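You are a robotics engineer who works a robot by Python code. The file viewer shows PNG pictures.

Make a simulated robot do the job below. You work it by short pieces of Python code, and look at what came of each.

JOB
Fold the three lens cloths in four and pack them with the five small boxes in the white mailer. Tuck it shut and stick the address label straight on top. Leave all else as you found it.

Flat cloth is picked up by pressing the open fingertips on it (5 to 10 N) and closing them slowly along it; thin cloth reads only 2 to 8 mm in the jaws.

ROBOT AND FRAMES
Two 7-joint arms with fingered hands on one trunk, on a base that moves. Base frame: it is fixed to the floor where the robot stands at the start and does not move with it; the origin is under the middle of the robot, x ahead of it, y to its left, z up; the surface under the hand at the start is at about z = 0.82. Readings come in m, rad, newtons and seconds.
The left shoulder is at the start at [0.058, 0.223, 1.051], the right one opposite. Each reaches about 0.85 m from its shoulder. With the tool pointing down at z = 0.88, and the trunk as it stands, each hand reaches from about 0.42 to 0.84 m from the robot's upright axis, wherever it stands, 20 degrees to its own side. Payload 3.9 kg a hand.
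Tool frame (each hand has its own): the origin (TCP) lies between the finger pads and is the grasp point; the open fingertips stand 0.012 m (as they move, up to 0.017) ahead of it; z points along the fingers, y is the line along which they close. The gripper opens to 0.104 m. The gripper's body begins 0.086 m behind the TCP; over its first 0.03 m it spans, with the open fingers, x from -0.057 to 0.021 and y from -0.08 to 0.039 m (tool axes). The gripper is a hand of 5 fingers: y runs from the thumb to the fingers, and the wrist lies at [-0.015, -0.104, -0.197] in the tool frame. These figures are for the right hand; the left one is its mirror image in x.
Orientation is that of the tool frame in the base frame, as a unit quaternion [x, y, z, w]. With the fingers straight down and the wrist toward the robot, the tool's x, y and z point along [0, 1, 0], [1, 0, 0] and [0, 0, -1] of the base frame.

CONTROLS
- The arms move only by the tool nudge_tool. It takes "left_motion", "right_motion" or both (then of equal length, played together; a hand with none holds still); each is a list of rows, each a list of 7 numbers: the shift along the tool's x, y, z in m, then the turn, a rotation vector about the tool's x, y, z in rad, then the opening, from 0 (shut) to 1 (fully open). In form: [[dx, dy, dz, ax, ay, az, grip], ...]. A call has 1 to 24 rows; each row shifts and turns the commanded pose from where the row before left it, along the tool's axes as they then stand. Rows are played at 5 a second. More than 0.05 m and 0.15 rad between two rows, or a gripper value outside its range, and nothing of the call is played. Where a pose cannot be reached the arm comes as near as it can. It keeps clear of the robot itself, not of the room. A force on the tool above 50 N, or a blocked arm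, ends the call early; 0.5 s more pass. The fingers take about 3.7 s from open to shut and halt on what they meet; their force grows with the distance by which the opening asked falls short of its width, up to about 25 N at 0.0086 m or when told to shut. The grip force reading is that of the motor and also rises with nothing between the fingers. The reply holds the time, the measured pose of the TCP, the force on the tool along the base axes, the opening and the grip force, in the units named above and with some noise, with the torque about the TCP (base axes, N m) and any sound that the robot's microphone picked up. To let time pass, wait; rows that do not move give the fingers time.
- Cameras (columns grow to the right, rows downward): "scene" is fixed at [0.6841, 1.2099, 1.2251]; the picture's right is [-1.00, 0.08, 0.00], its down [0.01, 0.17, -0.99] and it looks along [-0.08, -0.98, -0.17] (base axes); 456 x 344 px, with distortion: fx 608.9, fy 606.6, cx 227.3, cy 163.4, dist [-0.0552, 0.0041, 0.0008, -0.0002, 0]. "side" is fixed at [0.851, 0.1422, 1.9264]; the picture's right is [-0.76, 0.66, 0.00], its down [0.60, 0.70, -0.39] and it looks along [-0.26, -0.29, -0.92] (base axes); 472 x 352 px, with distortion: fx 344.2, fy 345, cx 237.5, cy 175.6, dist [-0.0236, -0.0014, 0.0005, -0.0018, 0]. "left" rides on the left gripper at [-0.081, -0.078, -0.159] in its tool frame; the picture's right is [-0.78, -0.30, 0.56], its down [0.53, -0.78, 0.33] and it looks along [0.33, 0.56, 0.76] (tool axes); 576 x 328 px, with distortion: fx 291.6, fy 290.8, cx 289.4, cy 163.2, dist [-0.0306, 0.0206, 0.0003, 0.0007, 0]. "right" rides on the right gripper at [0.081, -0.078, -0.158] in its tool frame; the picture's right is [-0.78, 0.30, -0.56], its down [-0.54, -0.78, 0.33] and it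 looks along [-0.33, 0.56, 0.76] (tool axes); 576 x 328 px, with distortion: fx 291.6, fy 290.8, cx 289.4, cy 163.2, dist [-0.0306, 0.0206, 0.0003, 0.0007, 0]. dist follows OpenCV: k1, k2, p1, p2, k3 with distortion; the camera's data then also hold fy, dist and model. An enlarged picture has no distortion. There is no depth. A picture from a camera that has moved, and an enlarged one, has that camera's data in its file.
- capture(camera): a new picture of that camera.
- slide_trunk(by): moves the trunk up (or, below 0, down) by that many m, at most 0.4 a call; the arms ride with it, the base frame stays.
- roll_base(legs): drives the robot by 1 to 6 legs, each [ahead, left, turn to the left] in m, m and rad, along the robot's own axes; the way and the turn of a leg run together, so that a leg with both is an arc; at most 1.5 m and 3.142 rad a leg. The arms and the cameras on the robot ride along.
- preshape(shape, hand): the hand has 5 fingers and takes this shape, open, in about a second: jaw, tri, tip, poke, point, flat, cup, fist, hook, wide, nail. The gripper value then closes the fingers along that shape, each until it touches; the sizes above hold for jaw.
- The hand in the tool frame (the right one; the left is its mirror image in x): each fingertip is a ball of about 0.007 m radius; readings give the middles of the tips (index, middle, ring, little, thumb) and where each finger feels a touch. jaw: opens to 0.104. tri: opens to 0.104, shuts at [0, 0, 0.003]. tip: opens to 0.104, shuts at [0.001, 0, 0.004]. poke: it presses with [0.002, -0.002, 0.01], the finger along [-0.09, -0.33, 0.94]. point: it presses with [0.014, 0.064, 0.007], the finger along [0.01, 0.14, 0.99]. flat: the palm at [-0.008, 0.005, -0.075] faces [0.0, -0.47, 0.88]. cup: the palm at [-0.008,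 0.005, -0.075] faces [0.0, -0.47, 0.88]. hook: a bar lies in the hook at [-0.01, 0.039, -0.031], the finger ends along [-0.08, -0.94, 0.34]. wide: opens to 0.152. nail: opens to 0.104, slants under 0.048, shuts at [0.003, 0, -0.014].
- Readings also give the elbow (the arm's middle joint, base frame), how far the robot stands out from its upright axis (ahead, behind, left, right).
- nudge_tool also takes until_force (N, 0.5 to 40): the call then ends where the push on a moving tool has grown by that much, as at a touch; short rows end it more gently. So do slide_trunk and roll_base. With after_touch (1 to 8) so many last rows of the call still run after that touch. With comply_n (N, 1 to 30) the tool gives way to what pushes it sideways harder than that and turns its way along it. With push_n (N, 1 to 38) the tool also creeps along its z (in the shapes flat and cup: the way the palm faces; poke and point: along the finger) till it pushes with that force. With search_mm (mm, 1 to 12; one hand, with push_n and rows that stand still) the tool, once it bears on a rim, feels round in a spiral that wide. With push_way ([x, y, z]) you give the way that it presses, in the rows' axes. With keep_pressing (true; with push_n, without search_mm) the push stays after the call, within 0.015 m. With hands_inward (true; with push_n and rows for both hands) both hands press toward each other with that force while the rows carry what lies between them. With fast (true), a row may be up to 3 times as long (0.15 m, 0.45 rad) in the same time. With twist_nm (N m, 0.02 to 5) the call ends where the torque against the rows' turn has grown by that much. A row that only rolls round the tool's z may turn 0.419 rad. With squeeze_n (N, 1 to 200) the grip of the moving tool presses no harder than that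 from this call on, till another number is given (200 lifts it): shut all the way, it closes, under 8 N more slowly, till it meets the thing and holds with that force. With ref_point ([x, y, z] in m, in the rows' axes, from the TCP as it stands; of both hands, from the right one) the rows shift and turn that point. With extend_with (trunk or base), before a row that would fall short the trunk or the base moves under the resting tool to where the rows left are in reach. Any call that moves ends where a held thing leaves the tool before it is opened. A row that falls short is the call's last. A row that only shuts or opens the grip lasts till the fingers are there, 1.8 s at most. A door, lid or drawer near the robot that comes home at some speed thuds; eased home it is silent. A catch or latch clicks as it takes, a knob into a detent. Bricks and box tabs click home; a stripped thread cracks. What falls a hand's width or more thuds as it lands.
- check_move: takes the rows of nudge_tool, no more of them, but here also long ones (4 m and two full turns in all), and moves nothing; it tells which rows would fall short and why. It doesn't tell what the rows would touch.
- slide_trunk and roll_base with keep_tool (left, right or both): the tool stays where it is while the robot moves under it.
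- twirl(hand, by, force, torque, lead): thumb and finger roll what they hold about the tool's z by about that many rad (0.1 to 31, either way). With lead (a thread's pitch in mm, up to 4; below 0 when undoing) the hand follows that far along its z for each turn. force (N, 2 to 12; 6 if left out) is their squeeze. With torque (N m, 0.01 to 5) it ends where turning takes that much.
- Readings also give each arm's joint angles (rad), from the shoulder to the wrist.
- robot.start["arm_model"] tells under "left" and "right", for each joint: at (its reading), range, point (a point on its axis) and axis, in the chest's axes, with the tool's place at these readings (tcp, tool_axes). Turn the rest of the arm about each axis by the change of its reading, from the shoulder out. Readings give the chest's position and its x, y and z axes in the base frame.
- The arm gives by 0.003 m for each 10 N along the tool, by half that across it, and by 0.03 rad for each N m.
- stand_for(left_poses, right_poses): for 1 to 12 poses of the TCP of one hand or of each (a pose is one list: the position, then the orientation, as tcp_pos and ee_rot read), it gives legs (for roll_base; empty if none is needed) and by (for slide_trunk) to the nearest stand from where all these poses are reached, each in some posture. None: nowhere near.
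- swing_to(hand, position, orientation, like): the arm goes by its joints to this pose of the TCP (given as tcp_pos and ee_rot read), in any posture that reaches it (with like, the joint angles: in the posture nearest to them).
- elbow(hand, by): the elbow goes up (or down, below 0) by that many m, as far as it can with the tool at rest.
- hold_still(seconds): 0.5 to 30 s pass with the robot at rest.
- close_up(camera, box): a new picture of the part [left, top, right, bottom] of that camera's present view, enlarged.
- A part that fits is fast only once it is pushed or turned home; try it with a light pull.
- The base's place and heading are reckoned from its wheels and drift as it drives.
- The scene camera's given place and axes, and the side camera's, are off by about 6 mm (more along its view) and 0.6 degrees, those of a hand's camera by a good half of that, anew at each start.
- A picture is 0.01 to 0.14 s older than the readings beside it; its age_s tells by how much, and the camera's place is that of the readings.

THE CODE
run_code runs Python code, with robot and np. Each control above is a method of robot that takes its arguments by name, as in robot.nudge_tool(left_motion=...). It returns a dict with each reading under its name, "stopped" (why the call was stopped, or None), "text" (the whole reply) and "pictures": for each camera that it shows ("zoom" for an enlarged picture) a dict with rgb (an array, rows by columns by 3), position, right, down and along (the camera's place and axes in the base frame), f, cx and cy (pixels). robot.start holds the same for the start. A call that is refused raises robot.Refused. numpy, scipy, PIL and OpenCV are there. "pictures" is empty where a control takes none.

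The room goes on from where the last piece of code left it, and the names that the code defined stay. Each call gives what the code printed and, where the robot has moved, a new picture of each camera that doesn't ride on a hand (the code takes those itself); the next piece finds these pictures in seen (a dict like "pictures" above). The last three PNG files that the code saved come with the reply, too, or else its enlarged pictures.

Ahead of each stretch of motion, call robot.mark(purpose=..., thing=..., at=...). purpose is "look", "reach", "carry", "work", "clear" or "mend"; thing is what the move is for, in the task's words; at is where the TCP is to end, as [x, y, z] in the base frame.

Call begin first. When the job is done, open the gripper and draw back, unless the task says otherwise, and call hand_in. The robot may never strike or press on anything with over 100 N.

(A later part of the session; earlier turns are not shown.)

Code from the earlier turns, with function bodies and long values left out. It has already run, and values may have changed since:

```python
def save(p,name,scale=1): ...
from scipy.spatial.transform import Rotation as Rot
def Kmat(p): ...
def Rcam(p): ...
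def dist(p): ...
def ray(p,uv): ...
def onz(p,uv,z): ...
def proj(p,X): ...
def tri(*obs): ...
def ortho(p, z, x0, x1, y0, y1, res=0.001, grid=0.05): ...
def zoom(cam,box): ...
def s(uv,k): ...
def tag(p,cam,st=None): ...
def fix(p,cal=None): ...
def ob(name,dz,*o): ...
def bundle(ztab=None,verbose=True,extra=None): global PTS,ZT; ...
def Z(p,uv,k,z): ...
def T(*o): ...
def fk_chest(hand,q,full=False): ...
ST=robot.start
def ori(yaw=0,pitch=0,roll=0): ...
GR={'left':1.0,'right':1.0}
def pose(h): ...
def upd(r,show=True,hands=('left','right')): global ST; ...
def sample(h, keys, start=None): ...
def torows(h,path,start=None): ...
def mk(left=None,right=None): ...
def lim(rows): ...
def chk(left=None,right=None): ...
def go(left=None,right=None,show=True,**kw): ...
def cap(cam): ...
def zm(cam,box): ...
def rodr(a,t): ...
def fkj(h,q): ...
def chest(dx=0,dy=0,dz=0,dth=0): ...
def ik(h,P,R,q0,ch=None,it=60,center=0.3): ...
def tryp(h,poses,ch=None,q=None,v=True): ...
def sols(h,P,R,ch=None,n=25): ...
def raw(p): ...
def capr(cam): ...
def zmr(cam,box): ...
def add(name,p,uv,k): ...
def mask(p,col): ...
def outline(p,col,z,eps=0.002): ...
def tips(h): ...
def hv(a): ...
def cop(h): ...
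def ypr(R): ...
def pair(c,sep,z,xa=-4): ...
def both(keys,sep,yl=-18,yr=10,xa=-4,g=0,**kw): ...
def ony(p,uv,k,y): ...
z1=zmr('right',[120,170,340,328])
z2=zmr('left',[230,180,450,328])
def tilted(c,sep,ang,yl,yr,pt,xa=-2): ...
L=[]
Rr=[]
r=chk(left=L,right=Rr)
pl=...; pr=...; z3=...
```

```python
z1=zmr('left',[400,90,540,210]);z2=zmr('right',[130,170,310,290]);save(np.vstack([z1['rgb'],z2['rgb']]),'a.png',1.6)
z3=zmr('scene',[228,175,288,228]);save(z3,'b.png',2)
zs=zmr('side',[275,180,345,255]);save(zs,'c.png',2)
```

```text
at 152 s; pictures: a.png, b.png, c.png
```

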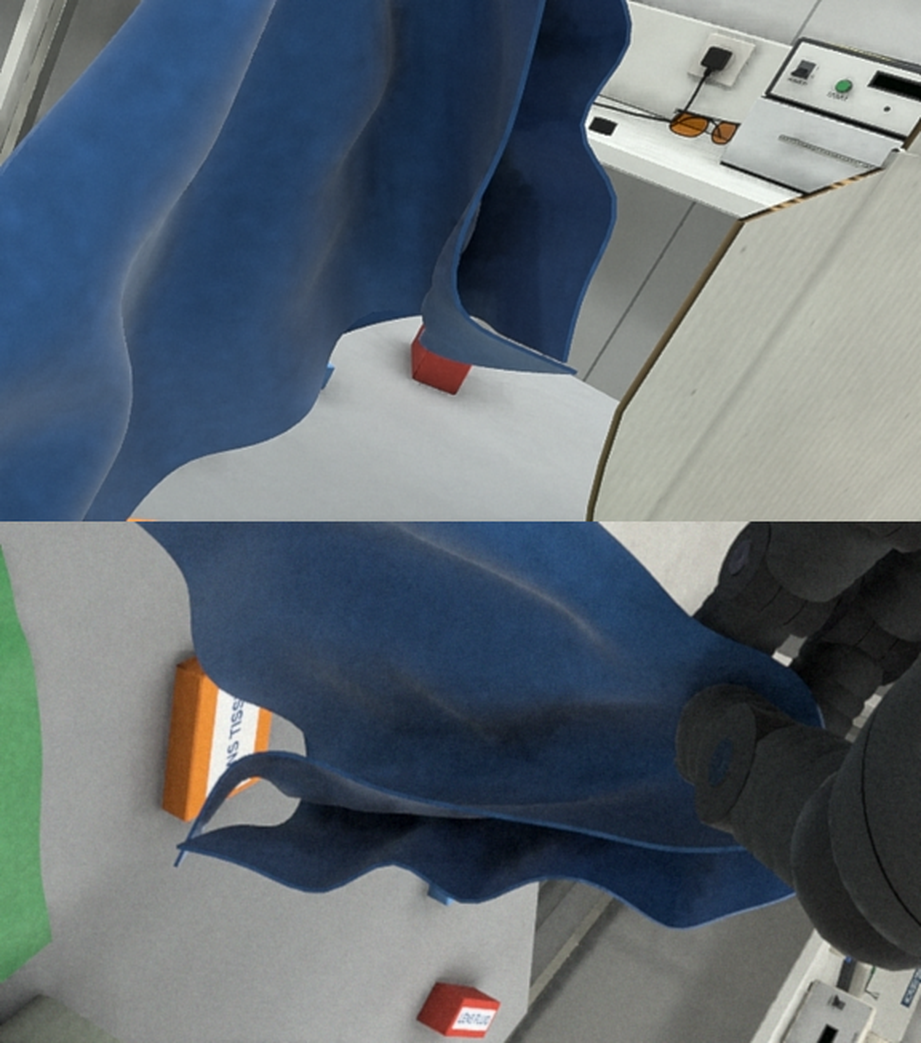

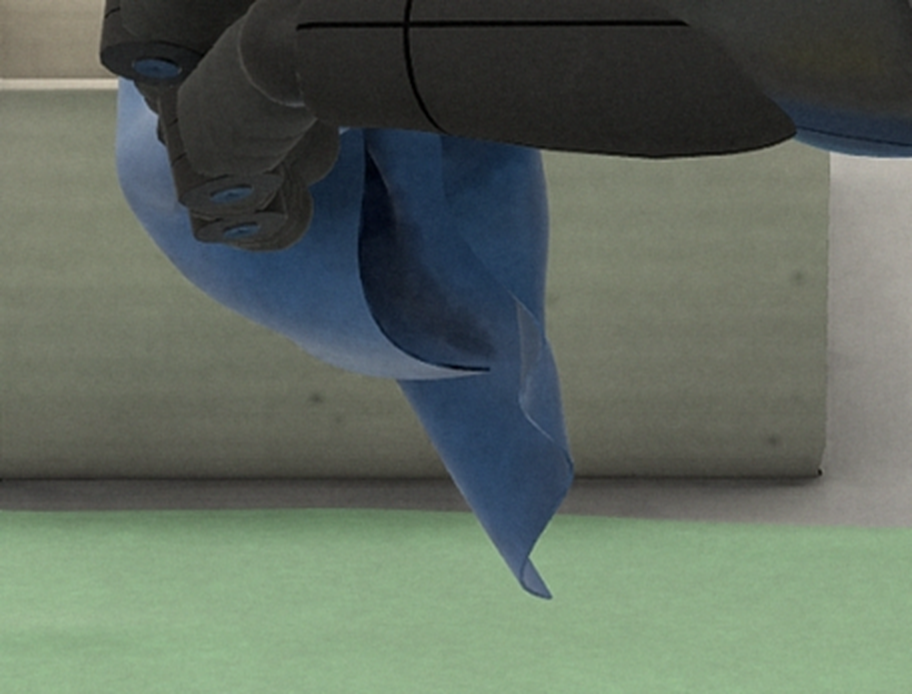

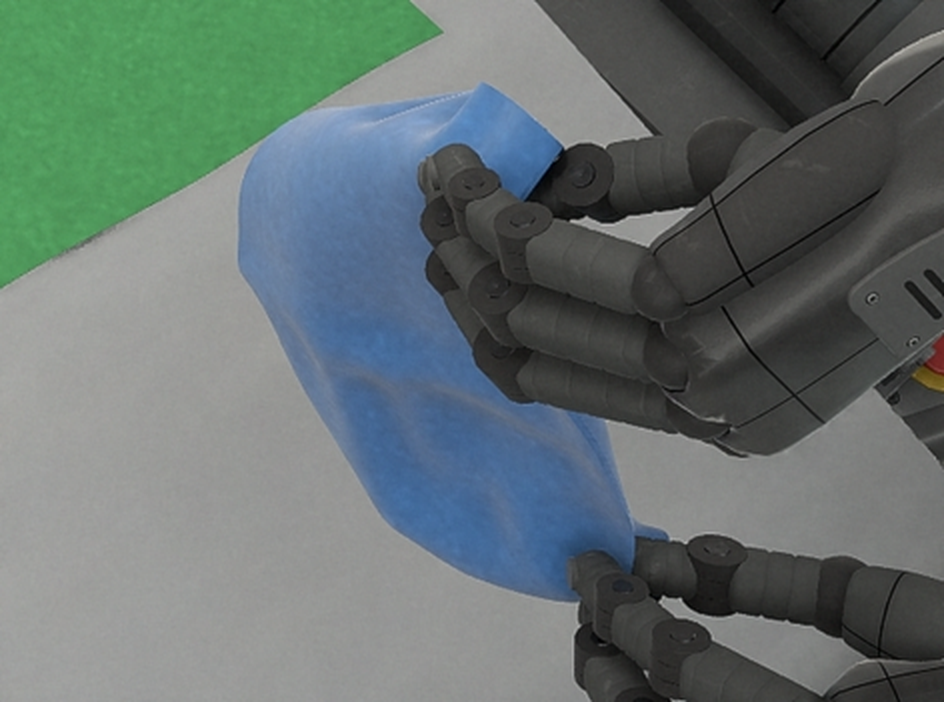

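```python
L=[];Rr=[]
for n,c in [(1,(0.55,0.11,1.20)),(1,(0.55,0.11,1.075)),(1,(0.55,0.11,1.20)),(1,(0.55,0.11,1.085)),(1,(0.55,0.11,1.085))]:
    l,r_=tilted(c,0.156,56,-21,18,12);L.append((n,l[0],l[1],0));Rr.append((n,r_[0],r_[1],0))
go(left=L,right=Rr,fast=True,show=False)
z3=zmr('scene',[228,175,288,228]);save(z3,'a.png',2)
L=[];Rr=[]
for n,c,a in [(4,(0.555,0.105,1.04),28),(5,(0.56,0.095,0.975),0)]:
    l,r_=tilted(c,0.159,a,-21,18,12);L.append((n,l[0],l[1],0));Rr.append((n,r_[0],r_[1],0))
go(left=L,right=Rr)
z3=zmr('scene',[205,185,305,280]);save(z3,'b.png',2.2)
pr=capr('right');pl=capr('left');save(np.vstack([pr['rgb'],pl['rgb']]),'c.png',1.7)
```

```text
t 157.2 stopped: None
  > left joints allow a turn about the tool's z of: [2.967, -2.094]
  > right joints allow a turn about the tool's z of: [2.269, -0.698]
   left [0.5628 0.1747 0.975 ] F [-0.1, 0.1, -0.1] w 0.0048 gf 14.4
   right [0.5562 0.0153 0.975 ] F [-0.1, 0.1, 0.0] w 0.005 gf 13.8
at 158 s; pictures: scene, side, a.png, b.png, c.png
```

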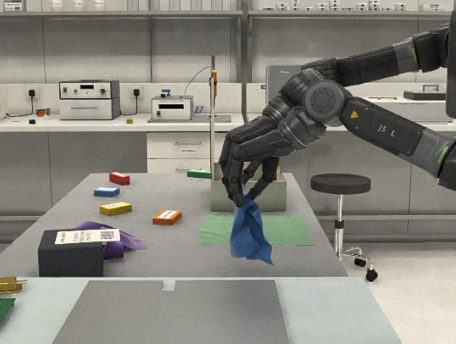

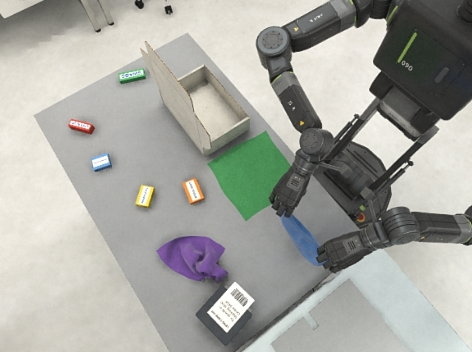

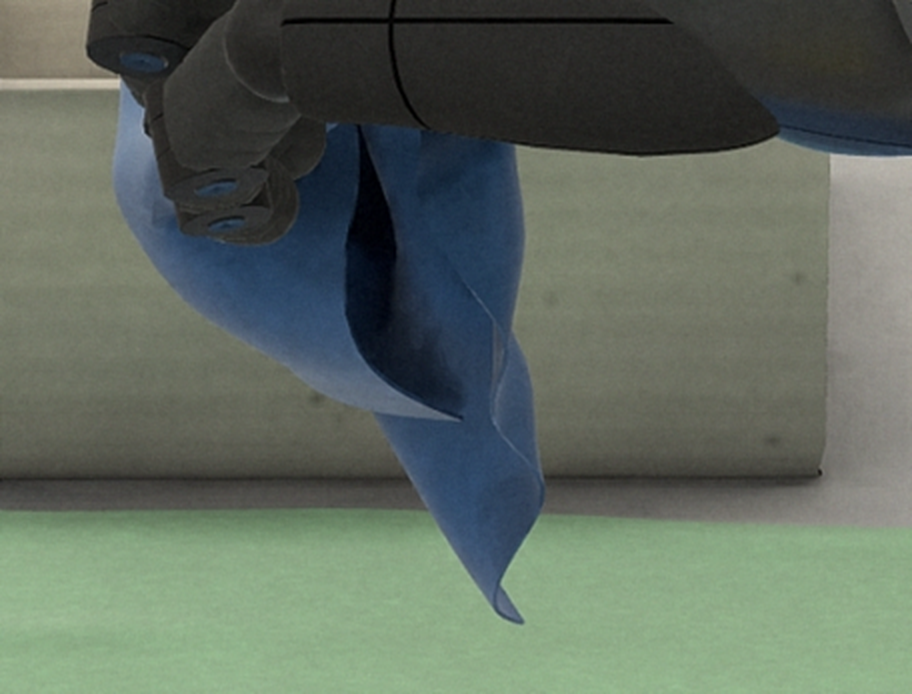

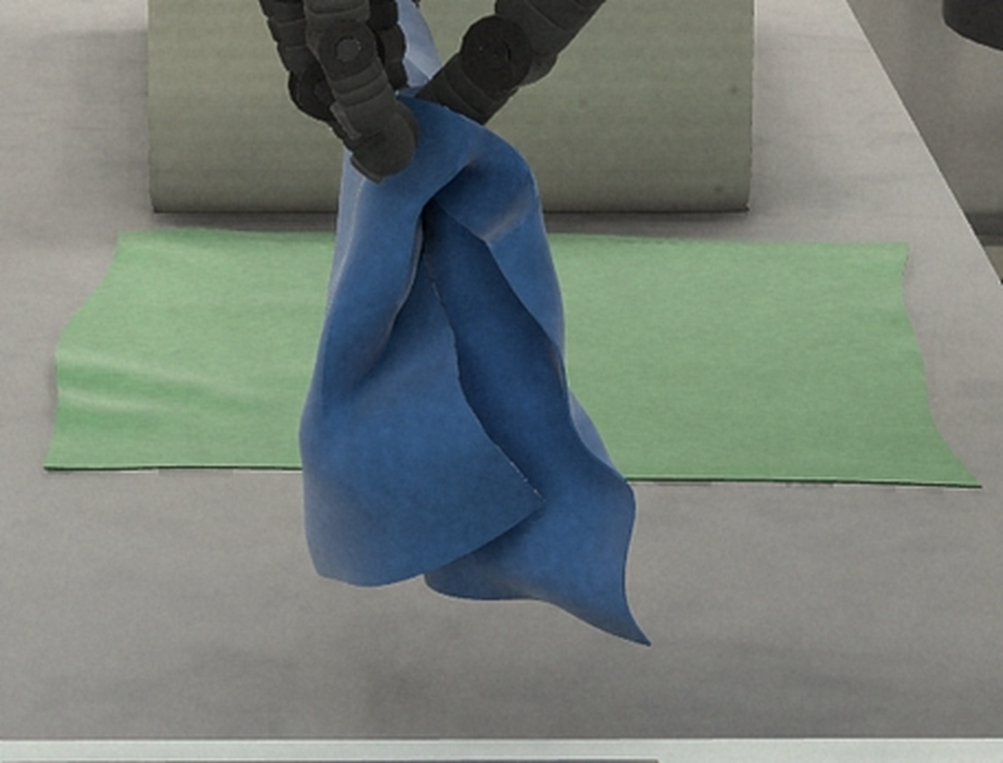

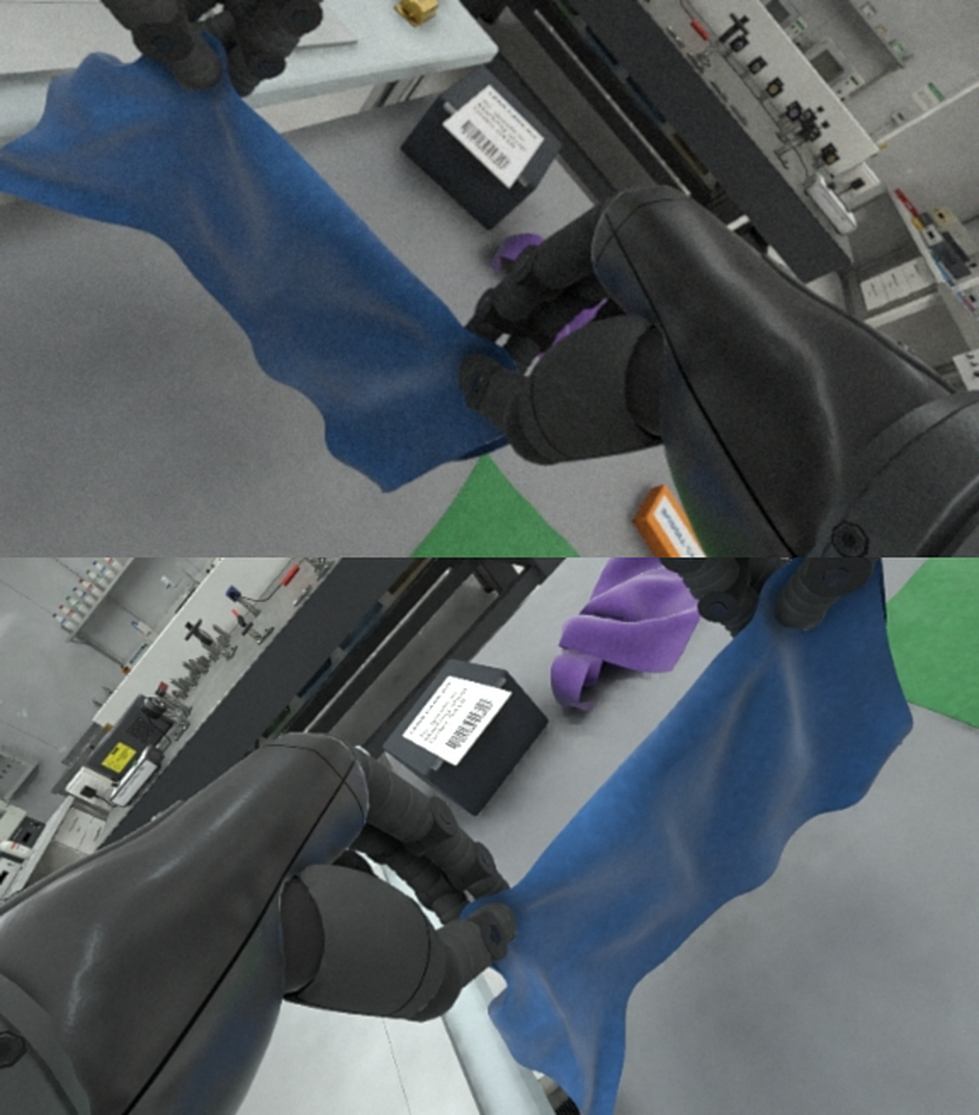

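```python
robot.mark(purpose='work',thing='blue lens cloth, lay it down in half',at=[0.545,0.005,0.838])
both([(6,(0.40,0.105),0.972,10),(3,(0.418,0.102),0.94,8),(5,(0.485,0.094),0.88,4),(5,(0.548,0.087),0.838,0)],0.160,yl=-21,yr=18,xa=-2,show=False)
robot.mark(purpose='clear',thing='blue lens cloth',at=[0.48,-0.03,0.93])
go(left=[(3,[0.555,0.167,0.845],None,.22),(3,[0.56,0.175,0.885],None,.35),(7,[0.42,0.30,0.97],ori(-20,8),.35)],
   right=[(3,[0.55,0.007,0.845],None,.22),(3,[0.552,0.0,0.885],ori(22,0),.35),(7,[0.46,-0.04,0.935],ori(62,2),.6)])
pr=capr('right');save(pr,'a.png',1.7)
zs=zmr('side',[265,185,360,280]);save(ortho(fix(zs),0.825,0.38,0.60,-0.06,0.26,res=0.0003,grid=0.02),'b.png')
z3=zmr('scene',[220,210,330,290]);save(z3,'c.png',2)
```

```text
t 166.5 stopped: None
  > left joints allow a turn about the tool's z of: [3.491, -1.222]
  > right joints allow a turn about the tool's z of: [2.793, -2.793]
   left [0.419  0.2998 0.9694] F [-0.2, 0.1, 0.0] w 0.0342 gf 0.1
   right [ 0.4589 -0.0377  0.9358] F [-0.1, -0.3, -0.1] w 0.0633 gf 0.0
   off target right [-0.0011  0.0023  0.0008] 0.003
at 167 s; pictures: scene, side, a.png, b.png, c.png
```

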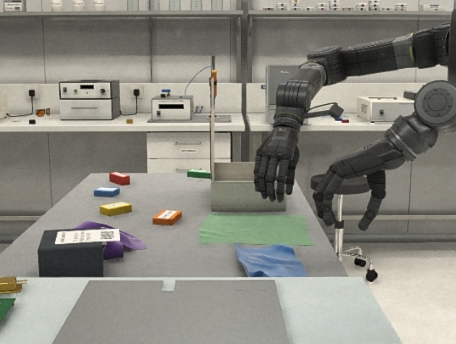

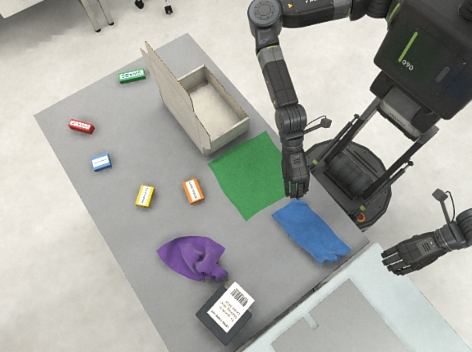

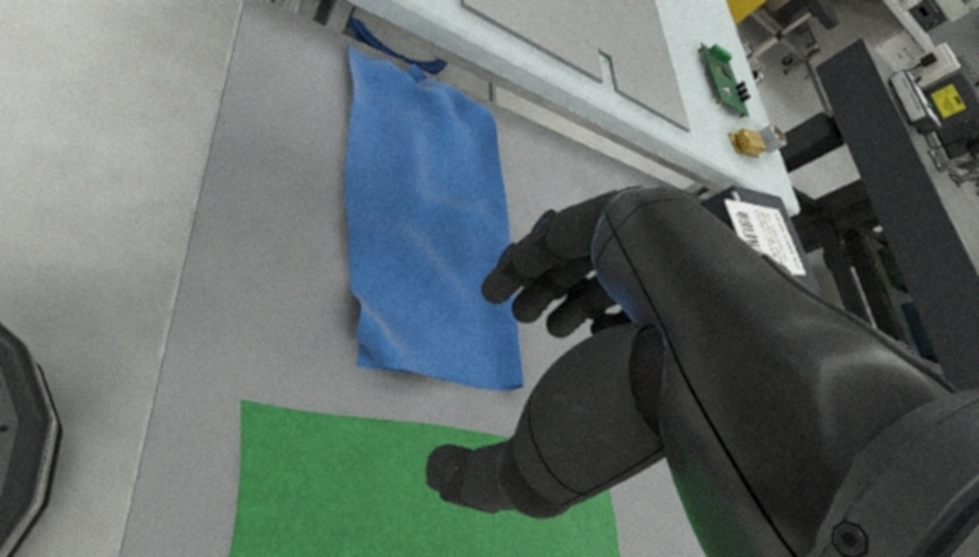

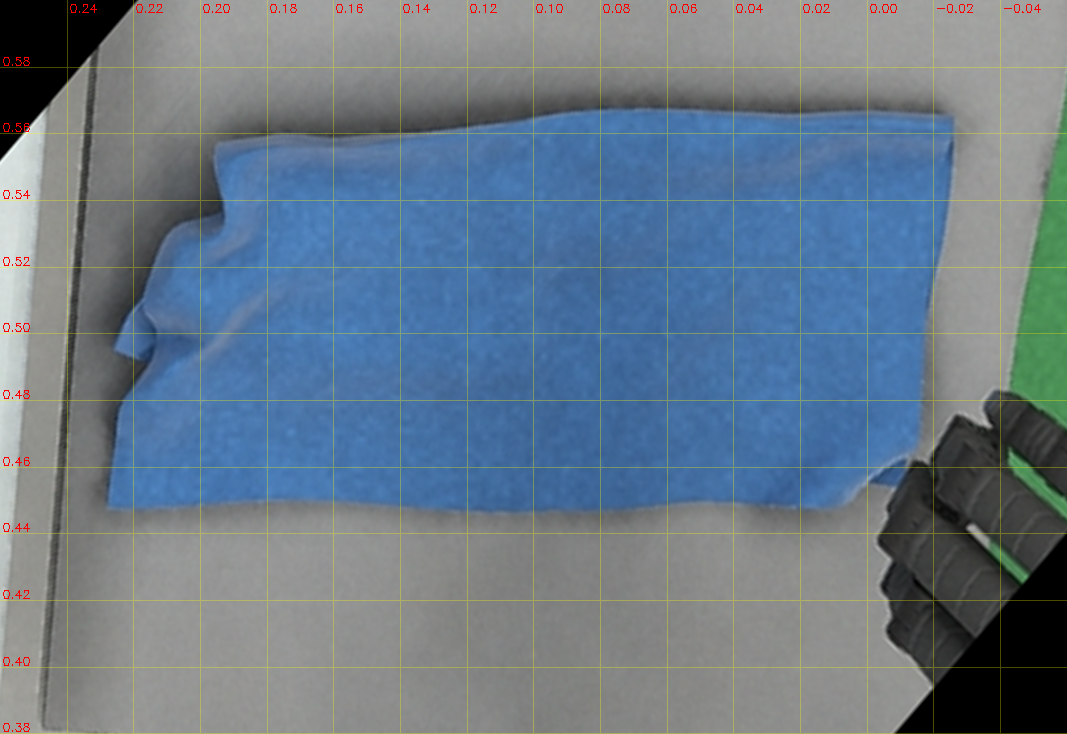

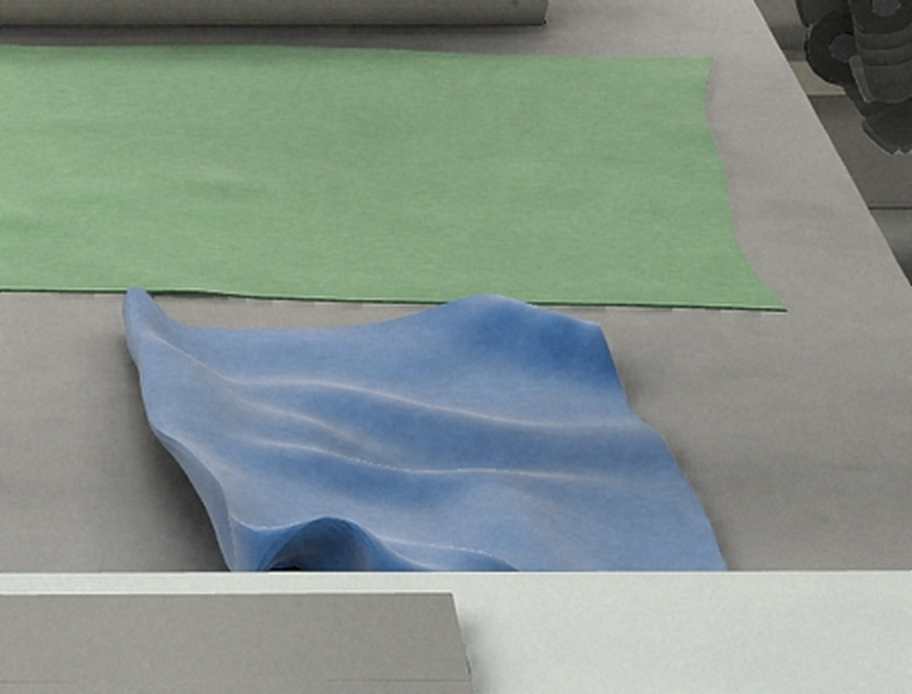

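```python
z1=zmr('side',[305,235,360,275]);save(z1,'a.png',2)
pl=capr('left');z2=zmr('left',[330,100,500,230]);save(z2,'b.png',1.8)
z4=zmr('right',[180,150,300,240]);save(z4,'c.png',1.6)
```

```text
at 167 s; pictures: a.png, b.png, c.png
```

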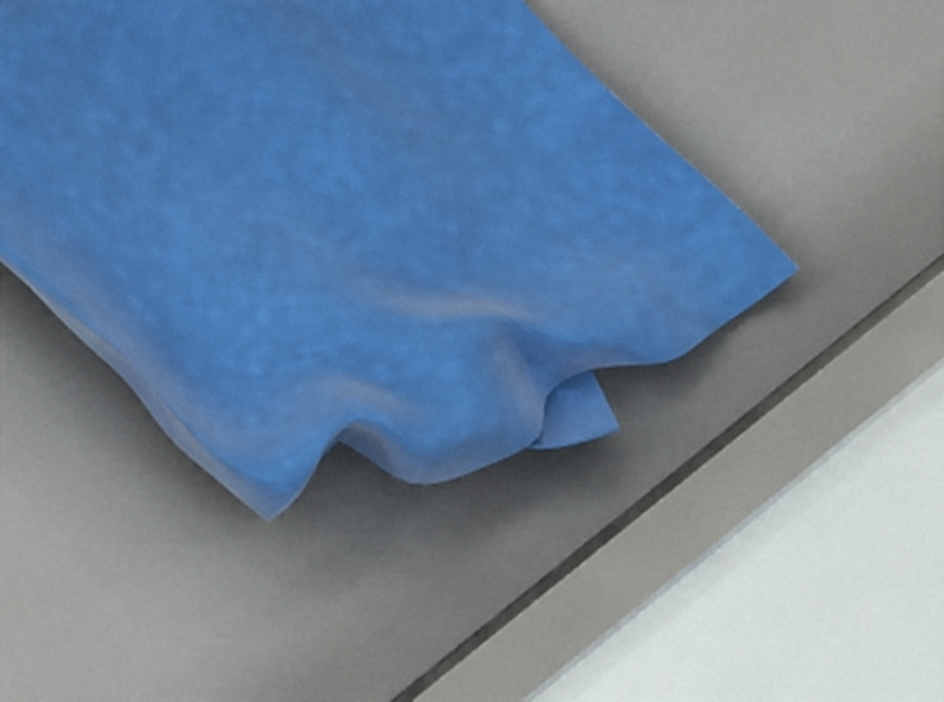

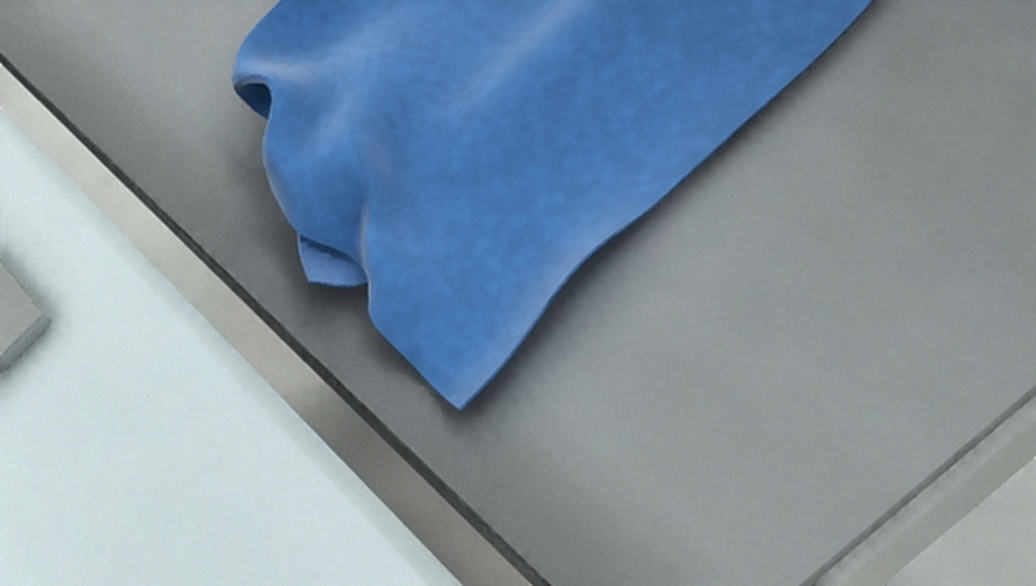

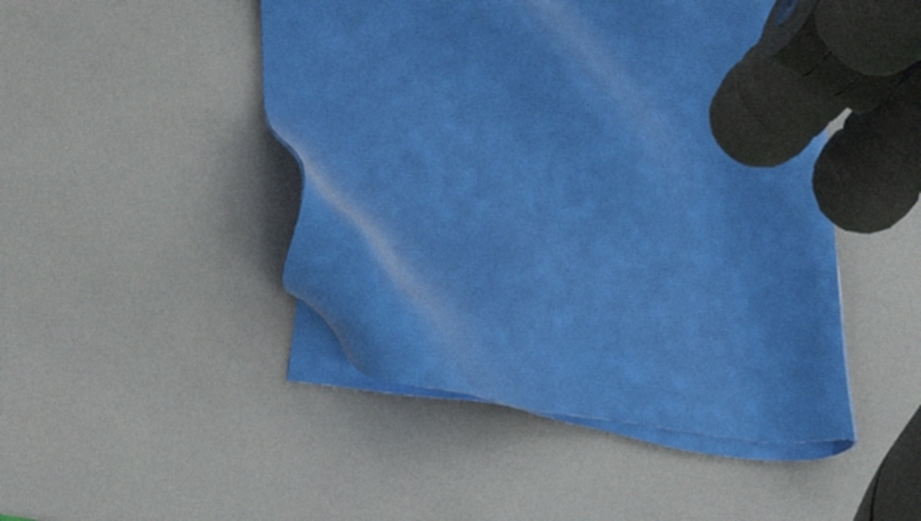

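```python
robot.mark(purpose='reach',thing='blue lens cloth, middle for the second fold',at=[0.501,0.1,0.833])
go(right=[(7,[0.5,0.09,0.875],ori(90,0.4),.7),(3,[0.5,0.1,0.8365],None,.7)],show=False)
go(right=[(4,None,None,.7)],push_n=9)
print(ypr(pose('right')[1]),tips('right'),cop('right'),ST['right_joint angles'])
```

```text
t 170.4 stopped: None
  > right joints allow a turn about the tool's z of: [0.349, -0.349]
   right [0.5001 0.1001 0.8322] F [-0.7, 0.1, 8.3] w 0.0503 gf 1.5
   off target right [ 0.      0.0008 -0.004 ] 0.003
[89.66  0.23 -0.11] [[0.4937 0.1337 0.8283]
 [0.5112 0.1312 0.8298]
 [0.5284 0.1265 0.8324]
 [0.5422 0.128  0.8448]
 [0.5    0.0667 0.829 ]] [ 0.0026 -0.0026  0.012 ] [1.152, 0.031, -1.555, 0.848, 1.794, -0.852, -0.981]
at 170 s; pictures: scene, side
```

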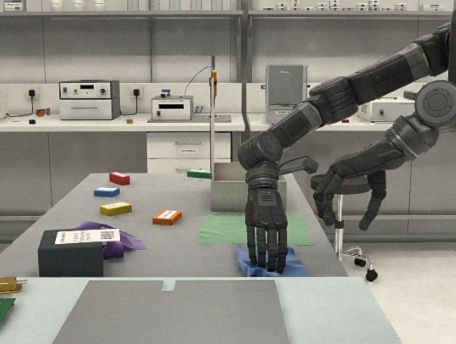

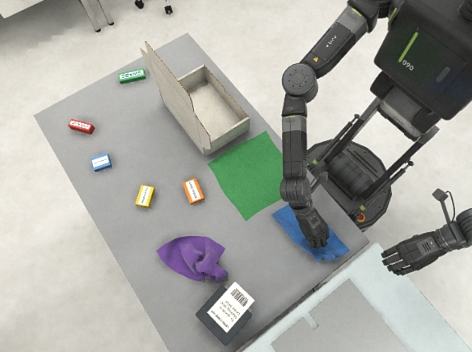

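```python
pr=capr('right');save(pr,'a.png',1.7)
z3=zmr('scene',[220,210,330,290]);save(z3,'b.png',2)
zs=zmr('side',[265,185,360,280]);save(ortho(fix(zs),0.825,0.38,0.60,-0.06,0.26,res=0.0003,grid=0.02),'c.png')
print(ST['right_fingertips'],GR)
```

```text
[[0.0066, 0.0335, 0.004], [-0.0109, 0.0312, 0.0025], [-0.0281, 0.0266, 0.0], [-0.042, 0.0282, -0.0124], [-0.0001, -0.0334, 0.0031]] {'left': 0.35, 'right': 0.7}
at 171 s; pictures: a.png, b.png, c.png
```

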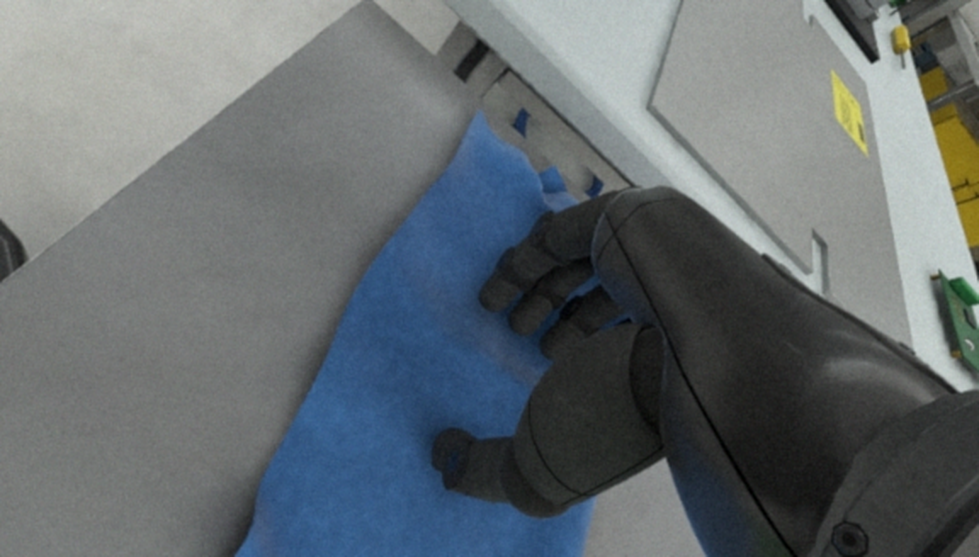

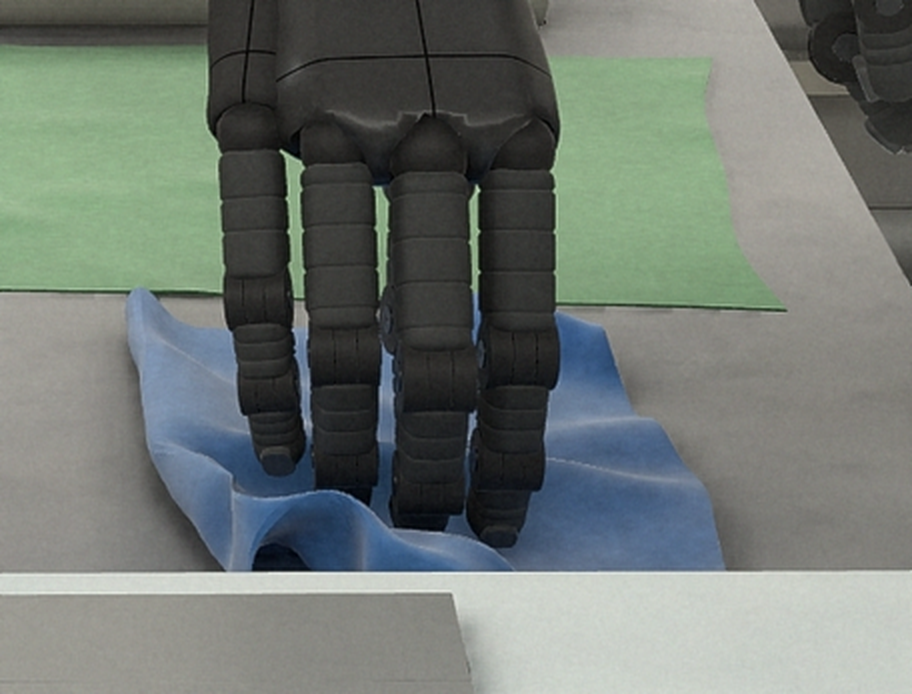

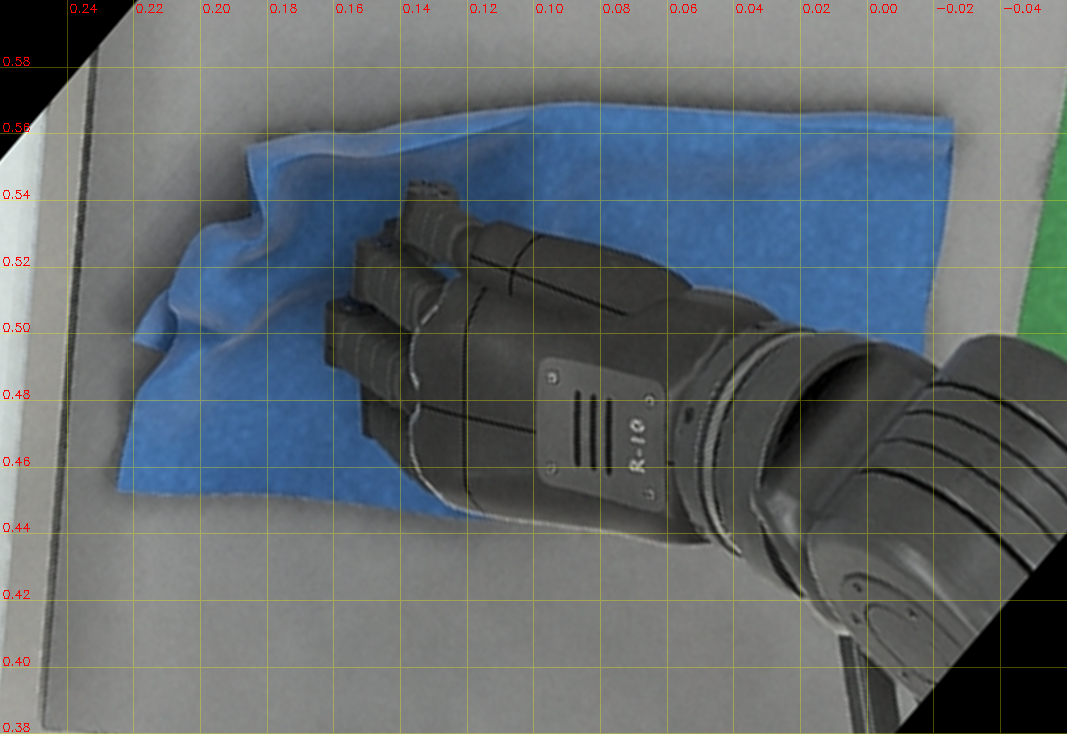

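```python
robot.mark(purpose='work',thing='blue lens cloth, second fold',at=[0.5,0.1,0.832])
GR['right']=0.48
go(right=[(1,None,ori(89.7,0.4),.46),(7,None,ori(89.7,1.8),.14),(3,None,ori(89.7,3),0),(2,None,None,0)],push_n=8,squeeze_n=18)
print(ST['right_fingertips'])
z1=zmr('right',[150,120,370,328]);save(z1,'a.png',1.6)
z3=zmr('scene',[220,210,330,290]);save(z3,'b.png',2)
```

```text
t 173.7 stopped: None
  > right joints allow a turn about the tool's z of: [0.349, -0.349]
   right [0.5007 0.1007 0.8317] F [-1.2, 0.4, 9.2] w 0.0076 gf 18.0
[[0.0048, 0.0112, 0.0039], [-0.0111, 0.0092, 0.0041], [-0.0276, 0.006, 0.0004], [-0.0423, 0.0088, -0.0116], [0.0011, -0.0047, -0.0002]]
at 174 s; pictures: scene, side, a.png, b.png
```

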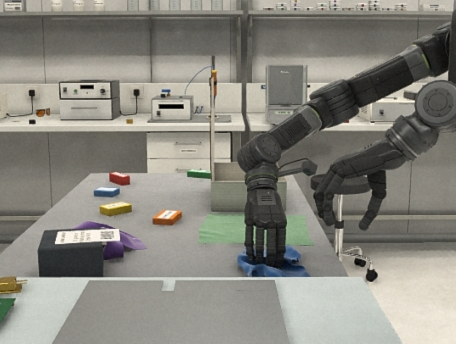

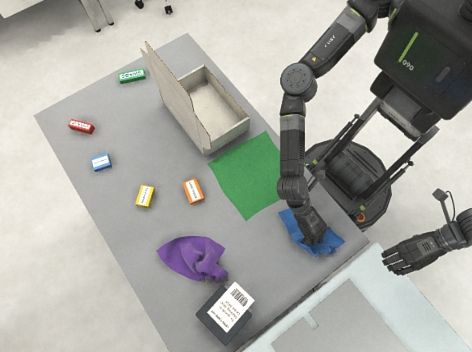

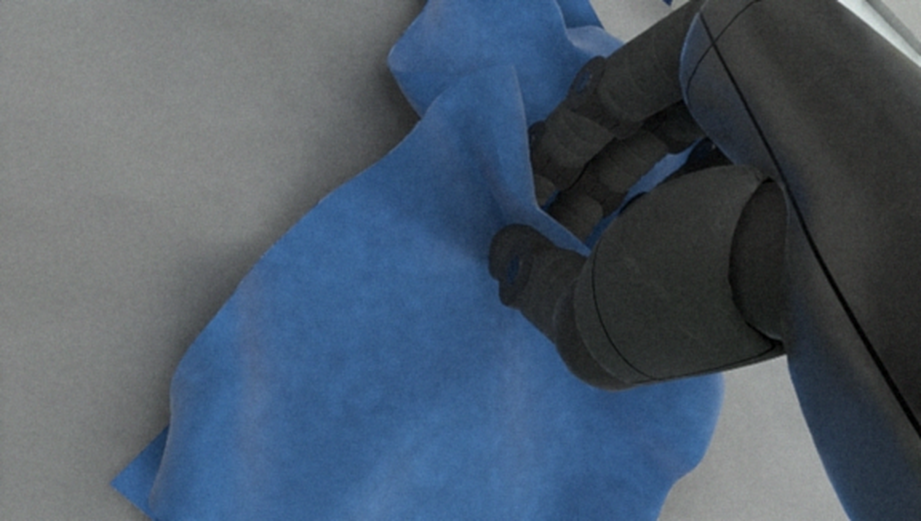

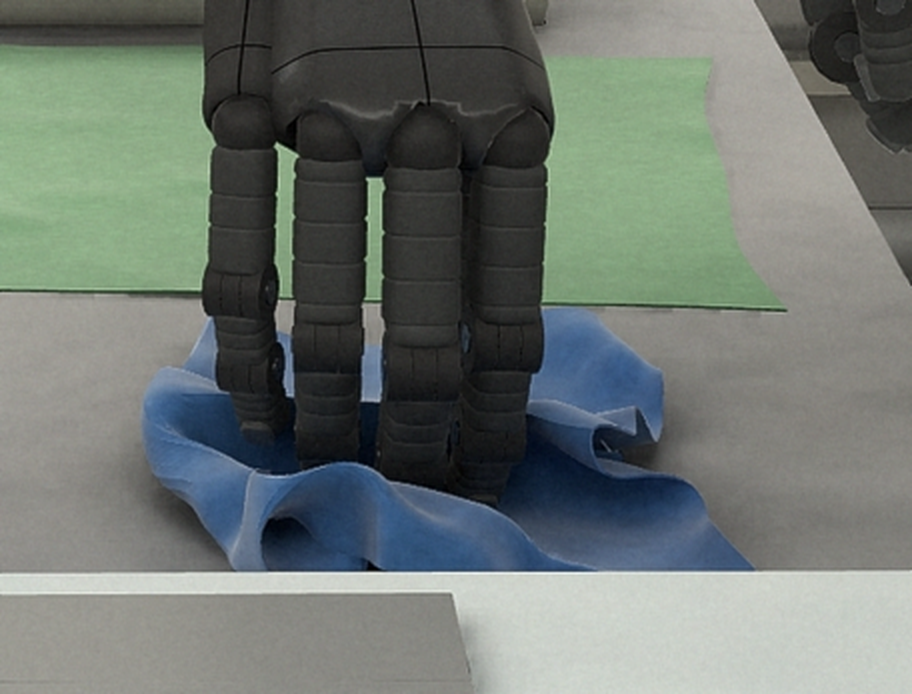

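```python
p,_=pose('right')
go(right=[(5,p+[0,0,0.045],ori(89.5,2),0)])
print(ST['right_fingertips'])
z1=zmr('right',[110,110,370,328]);save(z1,'a.png',1.6)
z3=zmr('scene',[235,215,325,285]);save(z3,'b.png',2)
```

```text
t 175.1 stopped: None
  > right joints allow a turn about the tool's z of: [0.349, -0.524]
   right [0.5007 0.0987 0.8716] F [0.0, -0.3, -0.2] w 0.0036 gf 18.3
   off target right [ 0.     -0.002  -0.0051] 0.006
[[0.007, 0.011, 0.0039], [-0.0108, 0.0085, 0.004], [-0.0279, 0.0033, 0.0009], [-0.0418, 0.0051, -0.0122], [0.0025, -0.0034, 0.0011]]
at 175 s; pictures: scene, side, a.png, b.png
```

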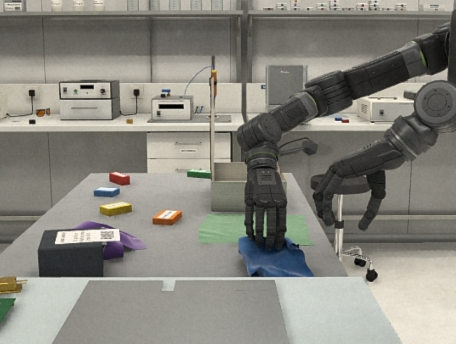

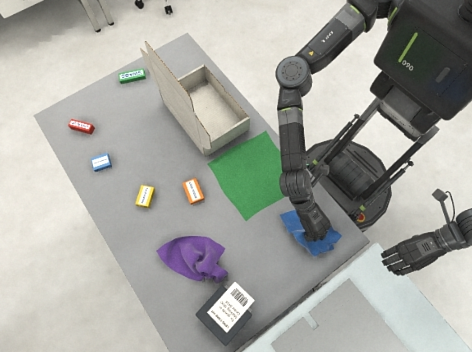

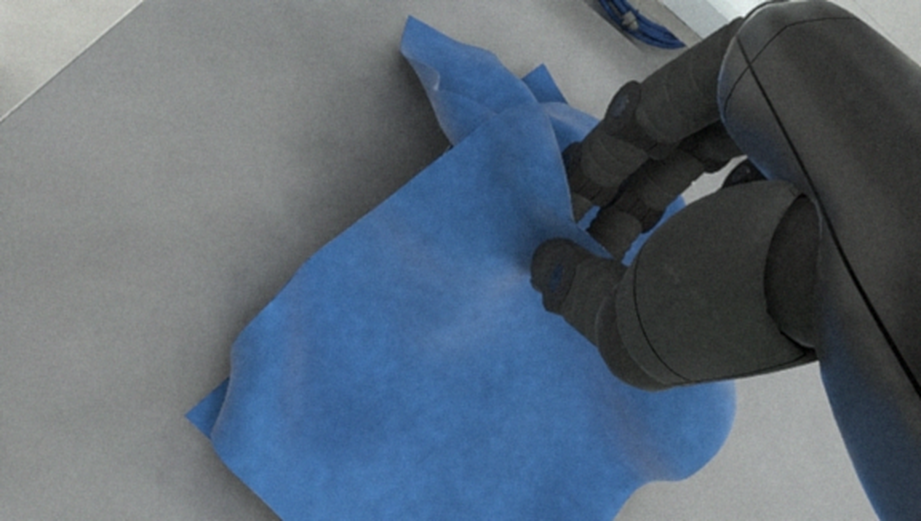

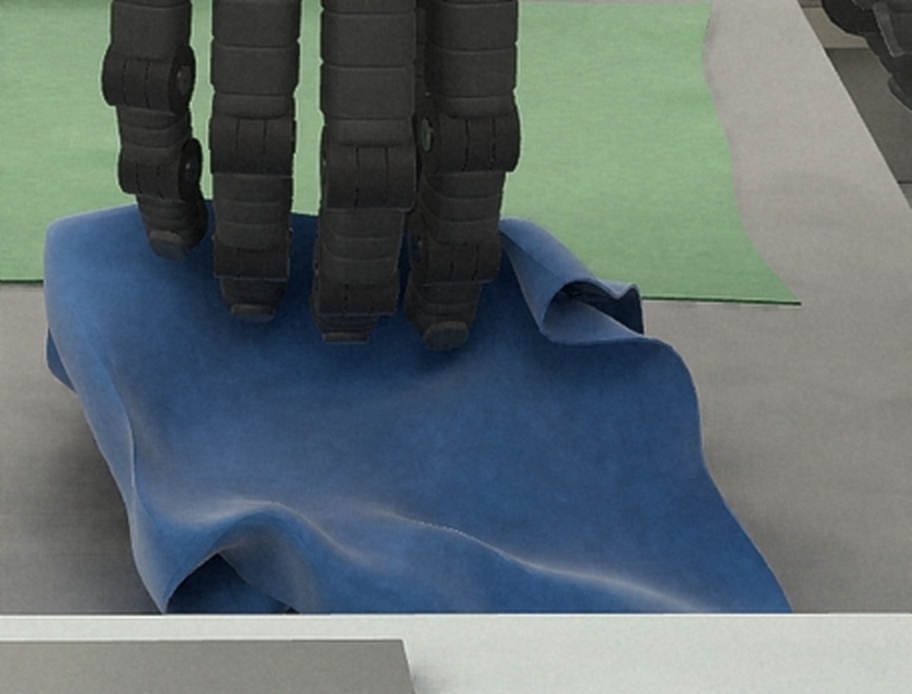

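```python
print(proj(fix(z1),[[0.455,0.1,0.822],[0.455,0.07,0.822],[0.455,0.13,0.822],[0.47,0.1,0.822]])*1.6)
pl=capr('left');print(proj(fix(pl),[[0.455,0.1,0.822]]))
z2=zmr('left',[360,20,576,190]);save(z2,'a.png',1.8)
z3=zmr('scene',[270,228,320,268]);save(z3,'b.png',2)
```

```text
[[372.1862 219.7375]
 [325.3051 308.5218]
 [412.1009 144.1463]
 [413.5773 242.4817]]
[[484.3482  96.6886]]
at 175 s; pictures: a.png, b.png
```

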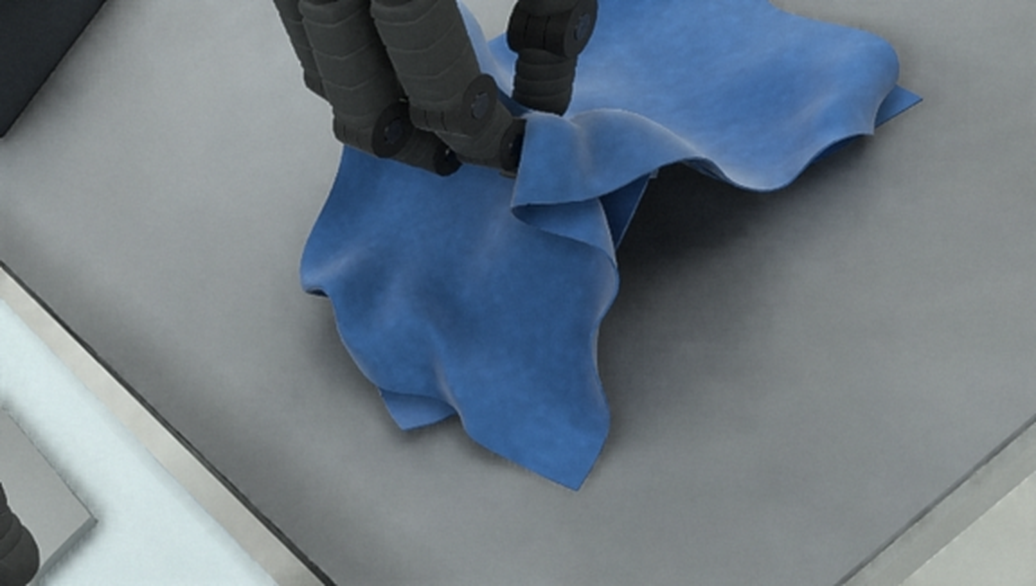

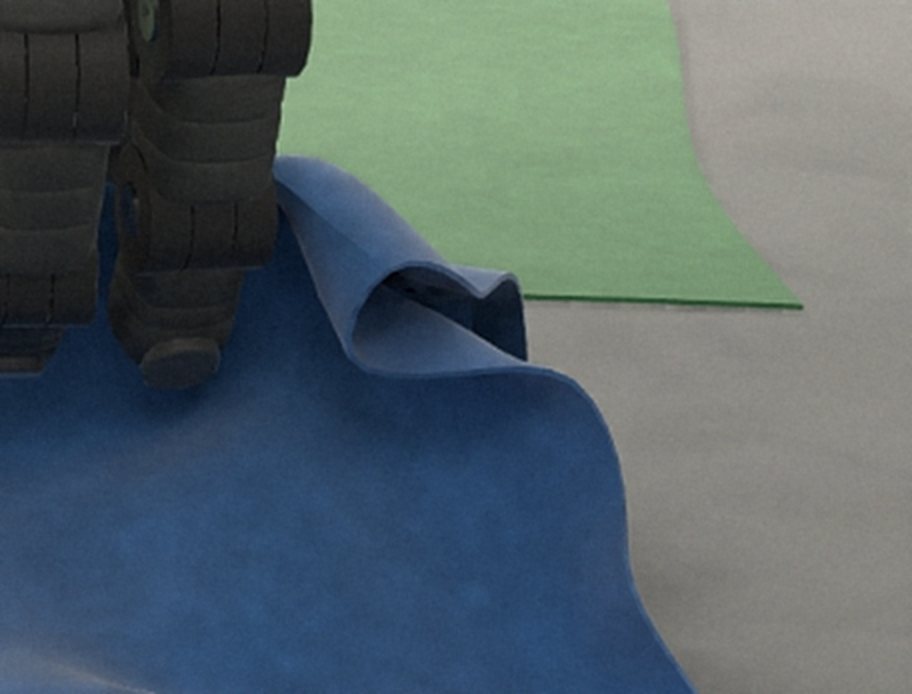

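```python
go(right=[(4,[0.5,0.098,0.912],ori(88,1),0)])
z2=zmr('left',[360,10,576,180]);save(z2,'a.png',1.8)
z3=zmr('scene',[230,195,330,280]);save(z3,'b.png',2)
z1=zmr('right',[110,110,370,328]);save(z1,'c.png',1.6)
```

```text
t 176.4 stopped: None
  > right joints allow a turn about the tool's z of: [2.618, -0.524]
   right [0.4996 0.0982 0.9118] F [0.2, -0.1, -0.3] w 0.0036 gf 18.2
at 177 s; pictures: scene, side, a.png, b.png, c.png
```

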